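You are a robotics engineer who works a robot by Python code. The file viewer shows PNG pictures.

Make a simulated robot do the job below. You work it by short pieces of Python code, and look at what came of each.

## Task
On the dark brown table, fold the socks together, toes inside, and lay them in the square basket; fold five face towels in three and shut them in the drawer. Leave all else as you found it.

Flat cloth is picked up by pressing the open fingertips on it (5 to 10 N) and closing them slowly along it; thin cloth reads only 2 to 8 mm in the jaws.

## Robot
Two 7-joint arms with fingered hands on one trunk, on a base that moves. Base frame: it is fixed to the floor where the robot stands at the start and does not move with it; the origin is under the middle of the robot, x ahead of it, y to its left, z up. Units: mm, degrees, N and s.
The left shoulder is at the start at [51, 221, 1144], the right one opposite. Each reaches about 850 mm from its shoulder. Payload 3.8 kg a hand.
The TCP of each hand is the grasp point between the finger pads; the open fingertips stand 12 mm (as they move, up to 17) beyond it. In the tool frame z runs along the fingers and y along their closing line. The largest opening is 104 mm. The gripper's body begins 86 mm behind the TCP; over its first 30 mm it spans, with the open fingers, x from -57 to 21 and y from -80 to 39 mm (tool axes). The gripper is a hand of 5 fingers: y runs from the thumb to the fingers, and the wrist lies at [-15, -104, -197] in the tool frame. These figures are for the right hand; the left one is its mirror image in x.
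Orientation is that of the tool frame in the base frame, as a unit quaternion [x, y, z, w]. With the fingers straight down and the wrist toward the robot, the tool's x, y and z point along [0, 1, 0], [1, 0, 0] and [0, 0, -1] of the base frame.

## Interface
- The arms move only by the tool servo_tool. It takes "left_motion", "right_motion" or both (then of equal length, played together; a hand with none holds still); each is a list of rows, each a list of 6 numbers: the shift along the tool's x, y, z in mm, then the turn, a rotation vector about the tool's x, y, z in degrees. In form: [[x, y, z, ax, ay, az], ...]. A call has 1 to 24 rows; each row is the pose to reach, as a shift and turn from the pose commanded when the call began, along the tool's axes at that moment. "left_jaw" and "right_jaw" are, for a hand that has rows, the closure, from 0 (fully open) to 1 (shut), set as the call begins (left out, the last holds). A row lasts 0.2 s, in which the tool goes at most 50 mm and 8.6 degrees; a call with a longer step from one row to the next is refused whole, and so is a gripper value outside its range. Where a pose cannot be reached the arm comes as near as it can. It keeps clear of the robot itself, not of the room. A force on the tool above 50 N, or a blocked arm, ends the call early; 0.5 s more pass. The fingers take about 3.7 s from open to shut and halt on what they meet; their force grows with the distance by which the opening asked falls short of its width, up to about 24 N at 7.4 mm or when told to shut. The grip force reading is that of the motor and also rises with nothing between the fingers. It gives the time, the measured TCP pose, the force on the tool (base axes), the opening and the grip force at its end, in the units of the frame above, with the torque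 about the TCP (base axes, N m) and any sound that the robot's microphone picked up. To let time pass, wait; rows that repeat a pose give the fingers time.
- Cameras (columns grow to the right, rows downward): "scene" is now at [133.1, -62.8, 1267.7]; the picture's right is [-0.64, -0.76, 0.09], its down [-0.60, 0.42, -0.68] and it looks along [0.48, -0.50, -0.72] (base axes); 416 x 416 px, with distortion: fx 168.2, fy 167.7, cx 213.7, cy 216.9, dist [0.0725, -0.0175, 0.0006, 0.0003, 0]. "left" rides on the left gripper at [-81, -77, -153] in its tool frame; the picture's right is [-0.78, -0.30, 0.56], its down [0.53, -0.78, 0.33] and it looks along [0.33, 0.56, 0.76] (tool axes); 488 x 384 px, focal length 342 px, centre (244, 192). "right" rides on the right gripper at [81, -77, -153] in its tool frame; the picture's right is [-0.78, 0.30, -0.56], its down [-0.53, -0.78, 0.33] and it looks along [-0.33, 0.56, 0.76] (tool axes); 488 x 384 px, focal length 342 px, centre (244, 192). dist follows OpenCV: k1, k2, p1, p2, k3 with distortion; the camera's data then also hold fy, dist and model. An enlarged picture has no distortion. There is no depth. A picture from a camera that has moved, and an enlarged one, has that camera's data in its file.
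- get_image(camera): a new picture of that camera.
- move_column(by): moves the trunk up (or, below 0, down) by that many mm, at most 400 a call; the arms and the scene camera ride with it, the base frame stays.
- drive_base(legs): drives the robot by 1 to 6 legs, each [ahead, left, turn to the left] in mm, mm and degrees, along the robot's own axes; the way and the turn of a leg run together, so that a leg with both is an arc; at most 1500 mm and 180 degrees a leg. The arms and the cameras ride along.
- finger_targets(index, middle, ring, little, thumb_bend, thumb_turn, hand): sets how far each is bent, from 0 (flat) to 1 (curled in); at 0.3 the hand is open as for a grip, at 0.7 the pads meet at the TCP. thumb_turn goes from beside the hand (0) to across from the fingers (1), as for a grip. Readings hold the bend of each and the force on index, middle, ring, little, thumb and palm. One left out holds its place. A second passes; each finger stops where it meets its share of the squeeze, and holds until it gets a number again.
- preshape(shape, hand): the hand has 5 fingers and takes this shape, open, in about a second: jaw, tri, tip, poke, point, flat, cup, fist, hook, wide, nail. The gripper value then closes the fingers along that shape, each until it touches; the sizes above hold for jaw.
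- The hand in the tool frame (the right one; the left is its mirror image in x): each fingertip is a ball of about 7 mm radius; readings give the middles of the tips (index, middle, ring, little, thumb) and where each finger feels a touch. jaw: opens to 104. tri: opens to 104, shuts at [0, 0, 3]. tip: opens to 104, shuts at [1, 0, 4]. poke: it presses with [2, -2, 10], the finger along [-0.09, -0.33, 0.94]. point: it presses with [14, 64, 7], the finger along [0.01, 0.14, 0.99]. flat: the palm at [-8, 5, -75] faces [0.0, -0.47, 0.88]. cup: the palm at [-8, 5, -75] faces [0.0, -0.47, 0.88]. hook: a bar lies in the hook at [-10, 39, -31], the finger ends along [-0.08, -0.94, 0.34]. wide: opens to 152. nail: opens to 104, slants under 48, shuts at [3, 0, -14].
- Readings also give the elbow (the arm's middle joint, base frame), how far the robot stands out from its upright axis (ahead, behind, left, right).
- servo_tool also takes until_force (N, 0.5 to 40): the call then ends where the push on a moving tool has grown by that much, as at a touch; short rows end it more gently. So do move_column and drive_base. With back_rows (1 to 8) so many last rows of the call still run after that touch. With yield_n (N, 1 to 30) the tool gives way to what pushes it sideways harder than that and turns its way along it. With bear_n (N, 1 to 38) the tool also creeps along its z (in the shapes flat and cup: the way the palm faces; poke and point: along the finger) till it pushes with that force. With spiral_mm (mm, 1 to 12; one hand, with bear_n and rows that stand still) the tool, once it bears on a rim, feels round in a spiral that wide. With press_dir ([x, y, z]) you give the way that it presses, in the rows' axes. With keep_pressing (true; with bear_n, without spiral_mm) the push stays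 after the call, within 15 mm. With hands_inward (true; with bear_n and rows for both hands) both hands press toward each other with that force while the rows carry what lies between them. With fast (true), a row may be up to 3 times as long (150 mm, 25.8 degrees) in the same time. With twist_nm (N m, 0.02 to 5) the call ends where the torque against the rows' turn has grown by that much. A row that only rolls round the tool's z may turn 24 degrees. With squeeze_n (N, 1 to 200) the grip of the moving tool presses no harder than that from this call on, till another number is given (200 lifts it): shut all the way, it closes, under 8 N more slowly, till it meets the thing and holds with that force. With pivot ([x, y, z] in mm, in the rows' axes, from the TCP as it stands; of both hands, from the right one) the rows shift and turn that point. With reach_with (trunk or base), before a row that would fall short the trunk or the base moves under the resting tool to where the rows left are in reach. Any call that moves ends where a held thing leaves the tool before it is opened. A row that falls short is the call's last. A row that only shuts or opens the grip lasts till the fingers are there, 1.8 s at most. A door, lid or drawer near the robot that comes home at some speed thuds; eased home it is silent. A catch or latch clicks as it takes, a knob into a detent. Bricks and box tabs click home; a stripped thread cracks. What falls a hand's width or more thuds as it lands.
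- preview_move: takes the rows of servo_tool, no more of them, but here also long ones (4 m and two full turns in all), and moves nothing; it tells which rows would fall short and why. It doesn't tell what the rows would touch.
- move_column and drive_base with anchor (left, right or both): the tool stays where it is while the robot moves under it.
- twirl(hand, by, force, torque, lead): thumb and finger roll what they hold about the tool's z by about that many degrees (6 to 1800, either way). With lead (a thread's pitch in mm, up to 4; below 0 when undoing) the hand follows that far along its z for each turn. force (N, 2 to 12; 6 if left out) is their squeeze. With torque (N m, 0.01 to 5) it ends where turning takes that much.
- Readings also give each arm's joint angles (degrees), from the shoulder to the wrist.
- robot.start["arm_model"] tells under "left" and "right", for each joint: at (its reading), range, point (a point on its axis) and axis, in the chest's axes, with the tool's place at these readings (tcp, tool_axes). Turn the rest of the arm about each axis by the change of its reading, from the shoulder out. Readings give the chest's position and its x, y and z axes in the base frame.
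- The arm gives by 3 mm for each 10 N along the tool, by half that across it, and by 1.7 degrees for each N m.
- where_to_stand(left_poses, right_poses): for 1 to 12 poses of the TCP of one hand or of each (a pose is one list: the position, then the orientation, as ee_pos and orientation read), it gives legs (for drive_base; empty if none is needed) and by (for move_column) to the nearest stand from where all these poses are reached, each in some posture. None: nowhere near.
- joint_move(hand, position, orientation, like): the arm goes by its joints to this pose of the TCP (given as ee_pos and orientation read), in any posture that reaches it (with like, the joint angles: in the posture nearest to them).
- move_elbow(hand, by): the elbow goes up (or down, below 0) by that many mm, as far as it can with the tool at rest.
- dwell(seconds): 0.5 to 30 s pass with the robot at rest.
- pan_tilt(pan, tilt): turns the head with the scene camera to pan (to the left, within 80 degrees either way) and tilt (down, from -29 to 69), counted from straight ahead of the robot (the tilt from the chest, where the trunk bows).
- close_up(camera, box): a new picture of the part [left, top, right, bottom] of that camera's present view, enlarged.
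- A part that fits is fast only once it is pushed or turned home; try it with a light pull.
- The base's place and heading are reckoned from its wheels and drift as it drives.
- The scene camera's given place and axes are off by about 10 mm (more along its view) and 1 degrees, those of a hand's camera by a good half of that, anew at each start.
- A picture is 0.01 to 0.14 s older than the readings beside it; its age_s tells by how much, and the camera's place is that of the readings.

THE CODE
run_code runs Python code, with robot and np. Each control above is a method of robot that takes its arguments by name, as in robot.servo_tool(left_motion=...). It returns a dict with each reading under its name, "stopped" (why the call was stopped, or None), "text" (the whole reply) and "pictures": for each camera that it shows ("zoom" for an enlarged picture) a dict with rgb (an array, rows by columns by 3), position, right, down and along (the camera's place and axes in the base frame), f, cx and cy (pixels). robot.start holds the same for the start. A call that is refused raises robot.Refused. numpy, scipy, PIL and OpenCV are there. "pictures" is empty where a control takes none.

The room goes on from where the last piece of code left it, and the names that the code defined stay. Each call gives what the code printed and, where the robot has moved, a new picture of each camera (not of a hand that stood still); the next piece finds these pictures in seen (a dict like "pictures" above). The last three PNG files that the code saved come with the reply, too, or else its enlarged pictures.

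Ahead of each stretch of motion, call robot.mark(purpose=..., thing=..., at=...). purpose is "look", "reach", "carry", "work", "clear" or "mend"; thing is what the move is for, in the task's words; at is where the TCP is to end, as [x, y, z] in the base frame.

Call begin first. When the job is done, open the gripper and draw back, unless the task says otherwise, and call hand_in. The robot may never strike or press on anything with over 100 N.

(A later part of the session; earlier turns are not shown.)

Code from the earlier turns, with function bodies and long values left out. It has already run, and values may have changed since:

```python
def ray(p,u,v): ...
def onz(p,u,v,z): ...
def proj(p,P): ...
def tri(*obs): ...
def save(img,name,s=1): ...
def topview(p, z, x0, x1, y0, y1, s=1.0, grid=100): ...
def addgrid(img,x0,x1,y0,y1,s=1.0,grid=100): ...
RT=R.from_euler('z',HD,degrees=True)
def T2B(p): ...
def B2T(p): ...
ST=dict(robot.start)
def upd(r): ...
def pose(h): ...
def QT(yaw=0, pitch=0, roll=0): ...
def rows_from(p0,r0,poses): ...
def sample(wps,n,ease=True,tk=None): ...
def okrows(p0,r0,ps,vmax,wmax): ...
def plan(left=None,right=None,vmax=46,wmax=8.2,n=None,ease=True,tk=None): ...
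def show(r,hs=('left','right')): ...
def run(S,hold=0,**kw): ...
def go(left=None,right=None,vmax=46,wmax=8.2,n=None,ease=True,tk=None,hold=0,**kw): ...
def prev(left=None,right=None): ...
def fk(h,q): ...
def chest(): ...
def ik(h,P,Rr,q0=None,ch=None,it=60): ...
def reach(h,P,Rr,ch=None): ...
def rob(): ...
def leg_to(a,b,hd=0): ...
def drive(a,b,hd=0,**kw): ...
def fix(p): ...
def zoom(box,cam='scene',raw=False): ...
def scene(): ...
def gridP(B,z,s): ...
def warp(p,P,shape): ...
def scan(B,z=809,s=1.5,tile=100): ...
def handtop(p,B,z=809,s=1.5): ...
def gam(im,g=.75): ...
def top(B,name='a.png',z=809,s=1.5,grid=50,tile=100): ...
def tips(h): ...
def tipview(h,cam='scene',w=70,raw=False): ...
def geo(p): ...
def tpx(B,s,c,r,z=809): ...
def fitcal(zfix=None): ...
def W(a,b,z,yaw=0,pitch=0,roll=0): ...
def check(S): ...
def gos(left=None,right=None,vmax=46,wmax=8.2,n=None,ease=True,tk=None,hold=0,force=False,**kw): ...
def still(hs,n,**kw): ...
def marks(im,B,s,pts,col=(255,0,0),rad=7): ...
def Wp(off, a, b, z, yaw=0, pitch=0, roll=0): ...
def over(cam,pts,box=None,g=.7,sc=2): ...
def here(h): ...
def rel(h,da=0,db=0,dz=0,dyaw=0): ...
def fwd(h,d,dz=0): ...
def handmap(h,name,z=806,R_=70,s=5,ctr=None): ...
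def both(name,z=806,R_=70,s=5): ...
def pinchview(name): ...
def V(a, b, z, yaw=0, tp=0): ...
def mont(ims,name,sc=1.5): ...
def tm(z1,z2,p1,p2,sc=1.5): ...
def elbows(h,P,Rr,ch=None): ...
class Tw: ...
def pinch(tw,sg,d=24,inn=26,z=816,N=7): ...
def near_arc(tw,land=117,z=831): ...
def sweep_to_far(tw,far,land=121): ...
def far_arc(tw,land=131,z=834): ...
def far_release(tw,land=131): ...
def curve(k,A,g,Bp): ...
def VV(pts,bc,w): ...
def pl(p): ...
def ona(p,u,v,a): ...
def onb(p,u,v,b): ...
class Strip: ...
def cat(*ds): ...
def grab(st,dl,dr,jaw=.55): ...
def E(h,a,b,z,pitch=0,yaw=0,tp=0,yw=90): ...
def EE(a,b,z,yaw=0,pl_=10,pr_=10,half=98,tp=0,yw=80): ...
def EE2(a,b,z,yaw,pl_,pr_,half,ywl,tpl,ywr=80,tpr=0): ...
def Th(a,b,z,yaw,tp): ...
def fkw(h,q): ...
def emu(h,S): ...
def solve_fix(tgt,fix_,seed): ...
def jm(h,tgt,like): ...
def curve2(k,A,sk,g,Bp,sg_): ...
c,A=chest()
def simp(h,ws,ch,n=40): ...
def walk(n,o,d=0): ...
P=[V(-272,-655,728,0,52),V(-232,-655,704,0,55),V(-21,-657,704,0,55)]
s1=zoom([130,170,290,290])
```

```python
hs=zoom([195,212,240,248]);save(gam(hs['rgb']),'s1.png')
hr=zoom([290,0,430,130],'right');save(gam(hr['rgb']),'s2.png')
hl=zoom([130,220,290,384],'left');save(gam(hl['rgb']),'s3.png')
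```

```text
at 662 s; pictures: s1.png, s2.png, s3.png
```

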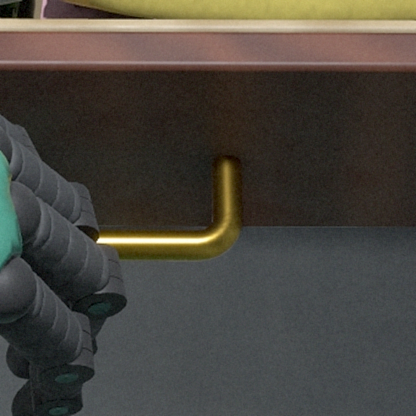

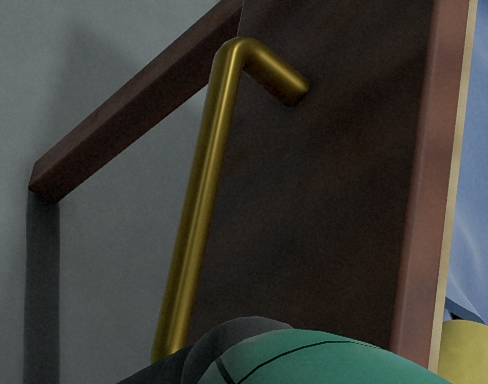

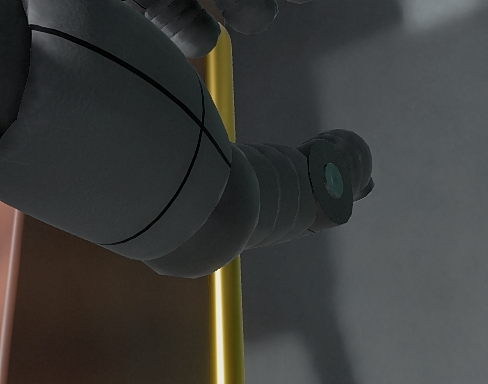

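```python
print('scene',[np.round(B2T(onz(hs,u,v,707.5))) for u,v in((228,244),(110,245),(228,160))])
print('right',[np.round(B2T(onz(hr,u,v,707.5))) for u,v in((232,48),(170,345),(300,95))])
print('left',[np.round(B2T(onz(hl,u,v,707.5))) for u,v in((219,40),(228,380))])
X,e=tri((hs,228,244),(hl,219,28));print(B2T(X),e)
ws=[V(-315,-635,765,-48,33),V(-275,-642,729,-15,52),V(-236,-650,706,-8,55),V(-21,-653,704,-8,55)]
S=plan(left=ws,vmax=30);print(len(S['left']),check(S))
Q,e,el=simp('left',[pose('left')]+ws,chest())
print(e,np.round(abs(np.diff(Q,axis=0)).max(0)));print(np.round(Q[::5]))
```

```text
scene [array([-242., -737.,  708.]), array([-242., -692.,  708.]), array([-204., -738.,  708.])]
right [array([-243., -569.,  708.]), array([-244., -713.,  708.]), array([-203., -565.,  708.])]
left [array([-244., -738.,  708.]), array([-242., -608.,  708.])]
[-250.7 -736.7  717.6] [1.9676642415475072, 1.9676642415474508]
31 True
0.4740362455973293 [ 5. 15.  6.  6. 15. 13. 13.]
[[ 38.  57. -47. 133.  74. -59. -23.]
 [ 28.  62. -46. 139.  49. -47.  -8.]
 [ 13.  59. -42. 142.  15. -43.  10.]
 [ -3.  48. -37. 139. -17. -40.  21.]
 [-17.  30. -30. 132. -45. -26.  35.]
 [-32. -21. -10. 120. -77.  15.  40.]
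 [-16. -22.  -7. 100. -29.  16.  -0.]
 [  3. -22.  -2.  86. -24.  13.  -4.]
 [ 24. -21.   6.  63. -23.  16.  -6.]]
at 662 s; pictures: scene
```

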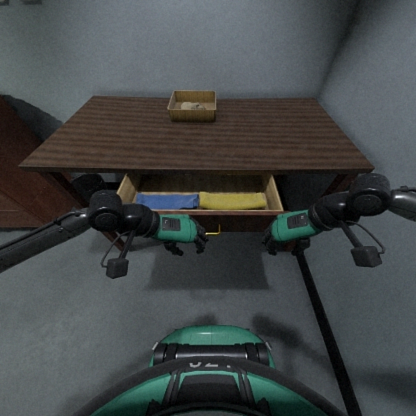

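```python
robot.mark(purpose='reach',thing='drawer handle',at=[float(x) for x in T2B([-240,-657,704])])
ws=[V(-322,-640,765,-48,33),V(-284,-652,731,-13,52),V(-240,-657,704,-6,55)]
r=gos(left=ws,vmax=30,left_jaw=.58)
hl=zoom([60,60,400,330],'left');save(gam(hl['rgb']),'s1.png')
print(np.round([B2T(t) for t in tips('left')]))
```

```text
t 665.5 stopped None
  left T [-240.5 -657.4  704.4] F [0.1, 0.7, 0.1] gap 42.0 gf 0.1 ff [0.1, 0.0, 0.0, 0.0, 0.1, 0.0] elb [-715.  -440.4  819.1] q [-8.4, 12.0, -34.1, 103.0, -110.0, -34.9, 105.8]
[[-221. -666.  725.]
 [-220. -649.  727.]
 [-223. -634.  730.]
 [-229. -618.  741.]
 [-255. -654.  678.]]
at 665 s; pictures: scene, left, s1.png
```

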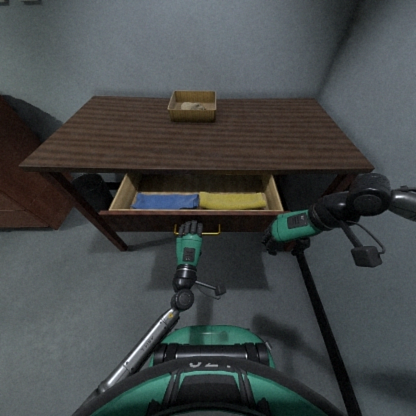

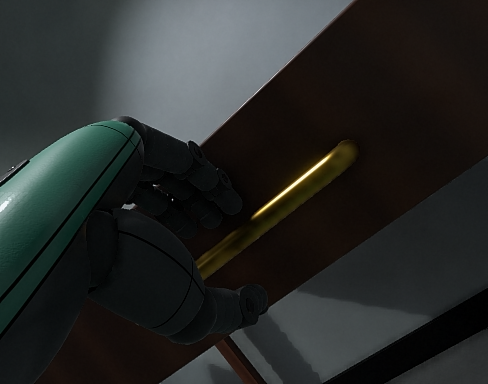

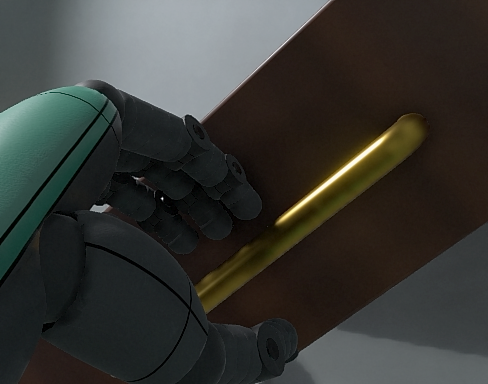

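```python
r=still(['left'],2,left_jaw=1.0)
print(np.round([B2T(t) for t in tips('left')]),ST.get('left_touch'))
if r['left_finger_gap']>4 and r['left_finger_force']>12:
    robot.mark(purpose='work',thing='drawer',at=[float(x) for x in T2B([-28,-660,704])])
    r=gos(left=[V(-140,-659,704,-6,55)],vmax=18)
s1=zoom([130,160,290,280]);save(gam(s1['rgb']),'s1.png')
```

```text
t 667.8 stopped None
  left T [-237.1 -656.3  702.7] F [7.5, -0.3, -0.1] gap 0.0 gf 23.5 ff [13.8, 4.3, 4.2, 5.8, 22.7, 0.0] elb [-713.7 -441.1  818.1] q [-8.2, 11.9, -33.9, 102.7, -109.9, -34.7, 105.4]
[[-231. -663.  705.]
 [-232. -645.  704.]
 [-232. -628.  709.]
 [-243. -615.  715.]
 [-239. -657.  694.]] [[-6.2, 6.3, -4.2], [10.6, 2.9, -1.9], [27.8, 1.1, -2.2], [41.2, -1.1, -10.4], [-1.2, -6.3, -4.2]]
at 668 s; pictures: scene, left, s1.png
```

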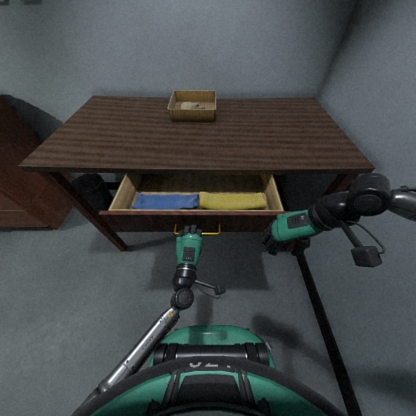

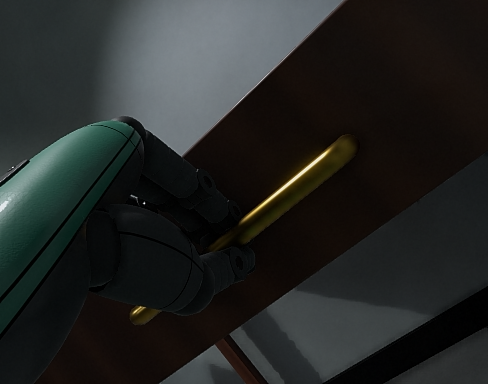

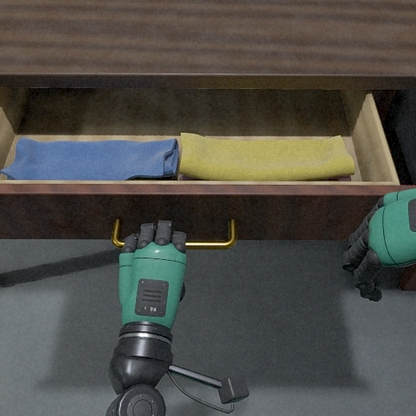

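```python
robot.mark(purpose='work',thing='drawer',at=[float(x) for x in T2B([-28,-660,704])])
r=gos(left=[V(-120,-659,704,-6,57)],vmax=16)
print(np.round([B2T(t) for t in tips('left')]),ST.get('left_touch'))
s1=zoom([130,150,290,260]);save(gam(s1['rgb']),'s1.png')
```

```text
t 670.2 stopped None
  left T [-129.5 -660.1  697.6] F [-14.6, 5.6, -7.9] gap 0.0 gf 24.1 ff [0.0, 2.1, 0.1, 0.0, 13.8, 0.0] elb [-602.4 -441.8  812.3] q [14.5, 12.4, -40.1, 84.2, -99.5, -37.5, 108.8]
[[-129. -665.  695.]
 [-131. -649.  696.]
 [-131. -633.  698.]
 [-137. -619.  709.]
 [-132. -660.  690.]] [None, [12.9, 15.7, -0.8], None, None, [-0.6, -14.1, -26.2]]
at 670 s; pictures: scene, left, s1.png
```

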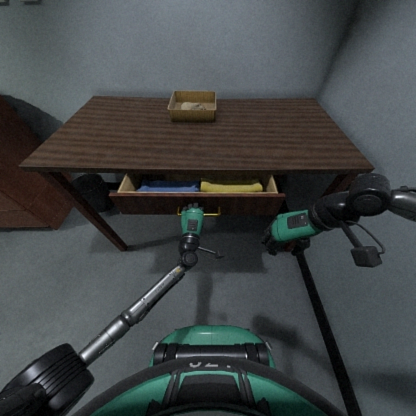

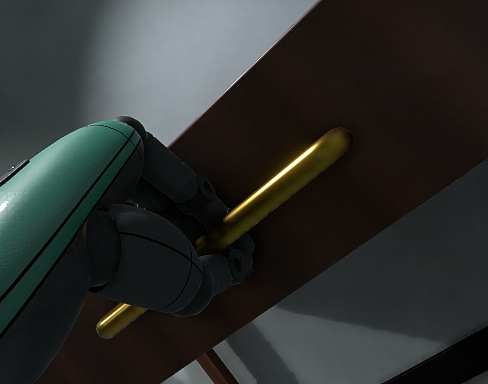

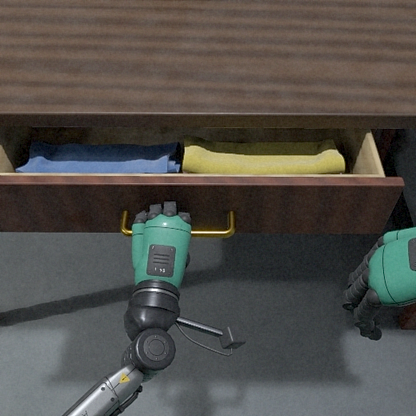

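```python
r=gos(left=[V(-32,-660,703,-6,59)],vmax=16)
if not r['stopped'] and abs(r['left_contact_force'][0])<24:
    r=gos(left=[V(18,-661,703,-6,59)],vmax=3.5,ease=False,until_force=12)
print(np.round([B2T(t) for t in tips('left')]),ST.get('left_touch'))
print(r['text'][:600])
s1=zoom([130,150,290,240]);save(gam(s1['rgb']),'s1.png')
```

```text
t 672.3 stopped None
  left T [ -33.2 -661.1  699.1] F [-15.8, 1.3, -13.1] gap 0.0 gf 24.3 ff [0.0, 1.4, 0.1, 0.0, 17.3, 0.0] elb [-510.5 -467.2  837.1] q [33.8, 8.1, -45.8, 60.8, -100.7, -39.3, 121.6]
t 675.4 stopped stopped in row 13 (left hand): the force on the tool changed by as much as was asked; the commanded pose now lies on the row's line, as far along as the tool got
  left T [  -2.2 -661.7  697.1] F [-7.5, 2.6, 0.1] gap 0.0 gf 24.1 ff [0.1, 0.4, 0.0, 0.0, 8.0, 0.0] elb [-478.6 -484.   855. ] q [41.1, 5.0, -48.7, 48.9, -103.1, -39.9, 129.0]
heard thud
[[  -1. -667.  695.]
 [  -3. -651.  695.]
 [  -4. -635.  698.]
 [ -10. -620.  708.]
 [  -5. -660.  690.]] [None, [13.3, 17.6, 0.1], None, None, [1.5, -11.5, -25.4]]
time: 675.4
left_ee_pos: [466.2, -619.1, 697.1]
left_orientation: [0.702, 0.513, 0.332, 0.366]
left_contact_force: [-7.5, 2.6, 0.1]
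left_torque: [-0.02, -0.22, -0.07]
left_finger_gap: 0.0
left_finger_force: 24.1
left_shape: jaw
left_bend: [0.72, 0.73, 0.73, 0.72, 0.68, 1.0]
left_finger forces: [0.1, 0.4, 0.0, 0.0, 8.0, 0.0]
left_fingertips: [[-5.0, -0.9, 2.6], [10.2, -3.1, 0.3], [26.8, -2.9, -1.9], [41.7, 0.9, -12.3], [0.9, -7.7, 1.7]]
left_touch: [-, [13.3, 17.6, 0.1], -, -, [1.5, -11.5, -25.4]]
left_joint angles: [41.1, 5.0, -48.7, 48.9, -103.1, -39.9, 129.0]
left_elbow: [34.8, -350.0, 855.0
at 675 s; pictures: scene, left, s1.png
```

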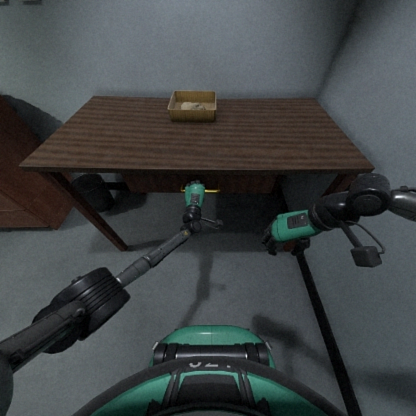

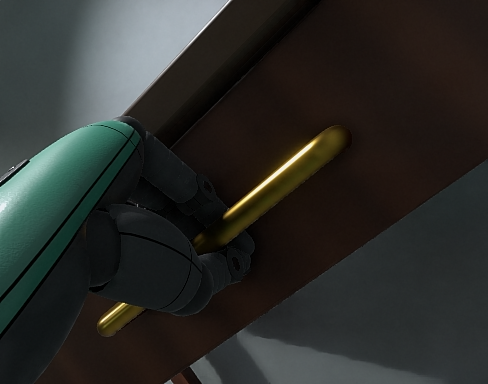

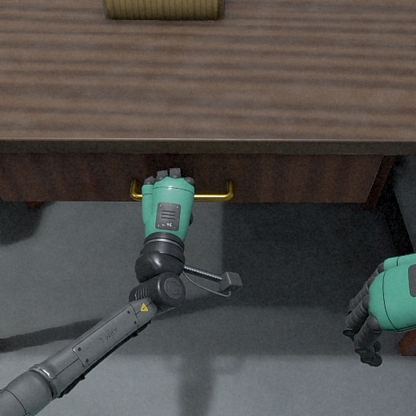

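```python
robot.mark(purpose='clear',thing='drawer handle',at=[float(x) for x in T2B([-190,-620,790])])
rows=[[0,0,-d,0,0,0] for d in (2,4,6,8,10,12,14,16)]
r=upd(robot.servo_tool(left_motion=rows,left_jaw=.6));show(r,['left'])
print(np.round([B2T(t) for t in tips('left')]),ST.get('left_touch'))
if r['left_finger_gap']>24 and not r['stopped']:
    p,q=pose('left')
    w1=(p+q.apply([0,0,-55]),q)
    r=gos(left=[w1,V(-200,-590,790,-12,52)],vmax=36,left_jaw=0.0)
s1=zoom([110,140,300,240]);save(gam(s1['rgb']),'s1.png')
```

```text
t 677.4 stopped None
  left T [ -19.7 -662.5  705.2] F [-15.9, 4.5, -5.1] gap 43.2 gf 0.0 ff [7.1, 9.5, 0.0, 0.0, 0.1, 0.0] elb [-497.4 -470.6  842.8] q [36.6, 7.3, -46.5, 57.8, -100.5, -38.5, 122.5]
[[  -2. -672.  729.]
 [  -0. -654.  730.]
 [  -0. -639.  735.]
 [ -12. -623.  741.]
 [ -32. -660.  679.]] [[-2.2, 31.9, 12.2], [12.1, 35.3, 9.2], None, None, None]
t 679.5 stopped None
  left T [-193.2 -589.2  794.1] F [0.1, 0.4, 0.1] gap 98.6 gf 0.0 ff [0.0, 0.0, 0.0, 0.0, 0.0, 0.0] elb [-667.2 -347.7  840.9] q [-0.5, 31.0, -30.1, 121.7, -60.8, -33.4, 70.1]
at 679 s; pictures: scene, left, s1.png
```

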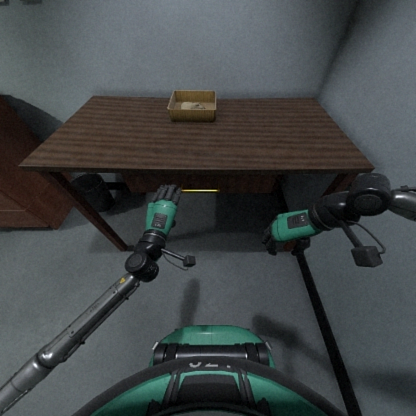

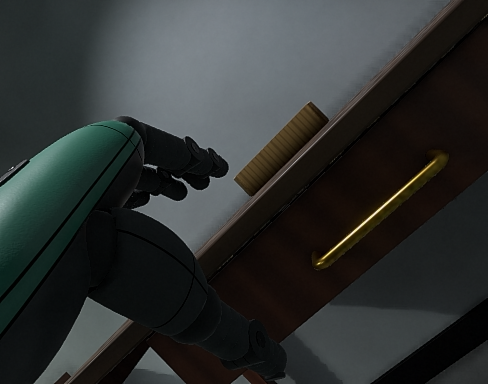

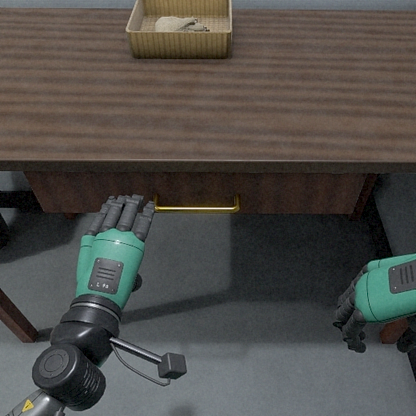

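```python
hs=zoom([165,160,240,205]);save(gam(hs['rgb']),'s1.png')
hl=zoom([270,20,488,290],'left');save(gam(hl['rgb']),'s2.png')
hb=zoom([162,80,222,130]);save(gam(hb['rgb']),'s3.png')
```

```text
at 679 s; pictures: s1.png, s2.png, s3.png
```

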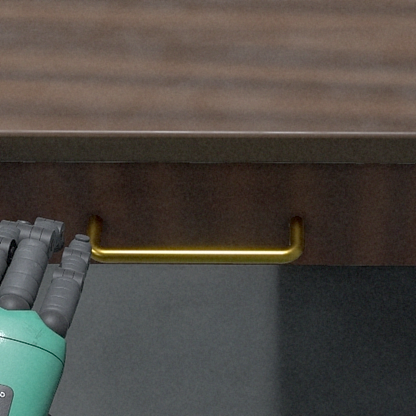

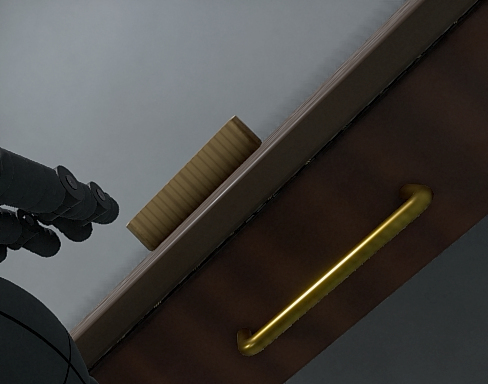

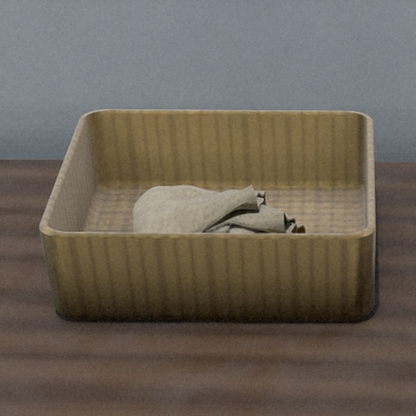

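```python
print('bar',[np.round(B2T(onz(hs,u,v,707.5))) for u,v in((95,256),(297,257))],'post feet',[np.round(B2T(onz(hs,u,v,707.5))) for u,v in((96,219),(297,221))])
print('edge',[np.round(B2T(onz(hs,u,v,801))) for u,v in((95,131),(297,132))])
for o in (((hs,95,256),(hl,246,349)),((hs,297,257),(hl,425,198))):
    X,e=tri(*o);print(np.round(B2T(X)),np.round(e,1))
print('basket',[np.round(B2T(onz(hb,u,v,864))) for u,v in((42,232),(374,234),(88,110),(372,111))])
print(ST['left_finger_gap'],ST['right_finger_gap'])
```

```text
bar [array([ -30., -585.,  708.]), array([ -32., -740.,  708.])] post feet [array([  12., -582.,  708.]), array([   8., -741.,  708.])]
edge [array([  -1., -596.,  801.]), array([  -3., -738.,  801.])]
[ -40. -585.  718.] [2.1 2.1]
[ -37. -736.  714.] [3.2 3.2]
basket [array([ 368., -503.,  864.]), array([ 364., -735.,  864.]), array([ 603., -507.,  864.]), array([ 601., -739.,  864.])]
98.6 34.2
at 679 s; pictures: none, as the robot has not moved
```

```python
robot.mark(purpose='clear',thing='hands',at=[float(x) for x in pose('right')[0]])
r=still(['right'],2,right_jaw=0.0)
```

```text
t 681.2 stopped None
  right T [-357.2 -901.9  800.1] F [-0.4, 0.6, 0.0] gap 98.0 gf 0.1 ff [0.0, 0.0, 0.1, 0.0, 0.0, 0.0] elb [ -571.9 -1208.1  1049. ] q [58.7, 77.6, -62.2, 132.8, 86.0, -63.5, -29.0]
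at 681 s; pictures: scene, right
```

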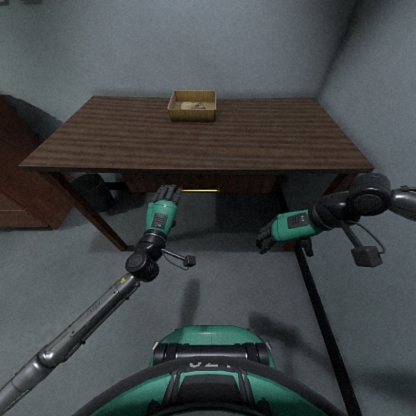

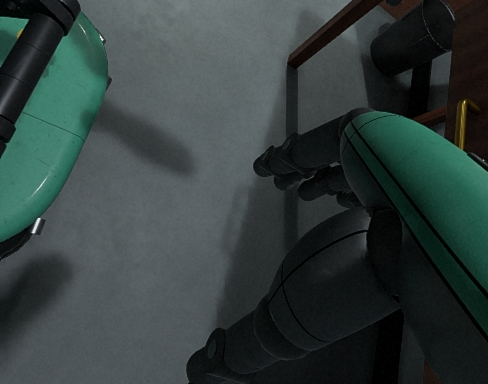

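Request:
hand_in()

```text
Handed in.
```

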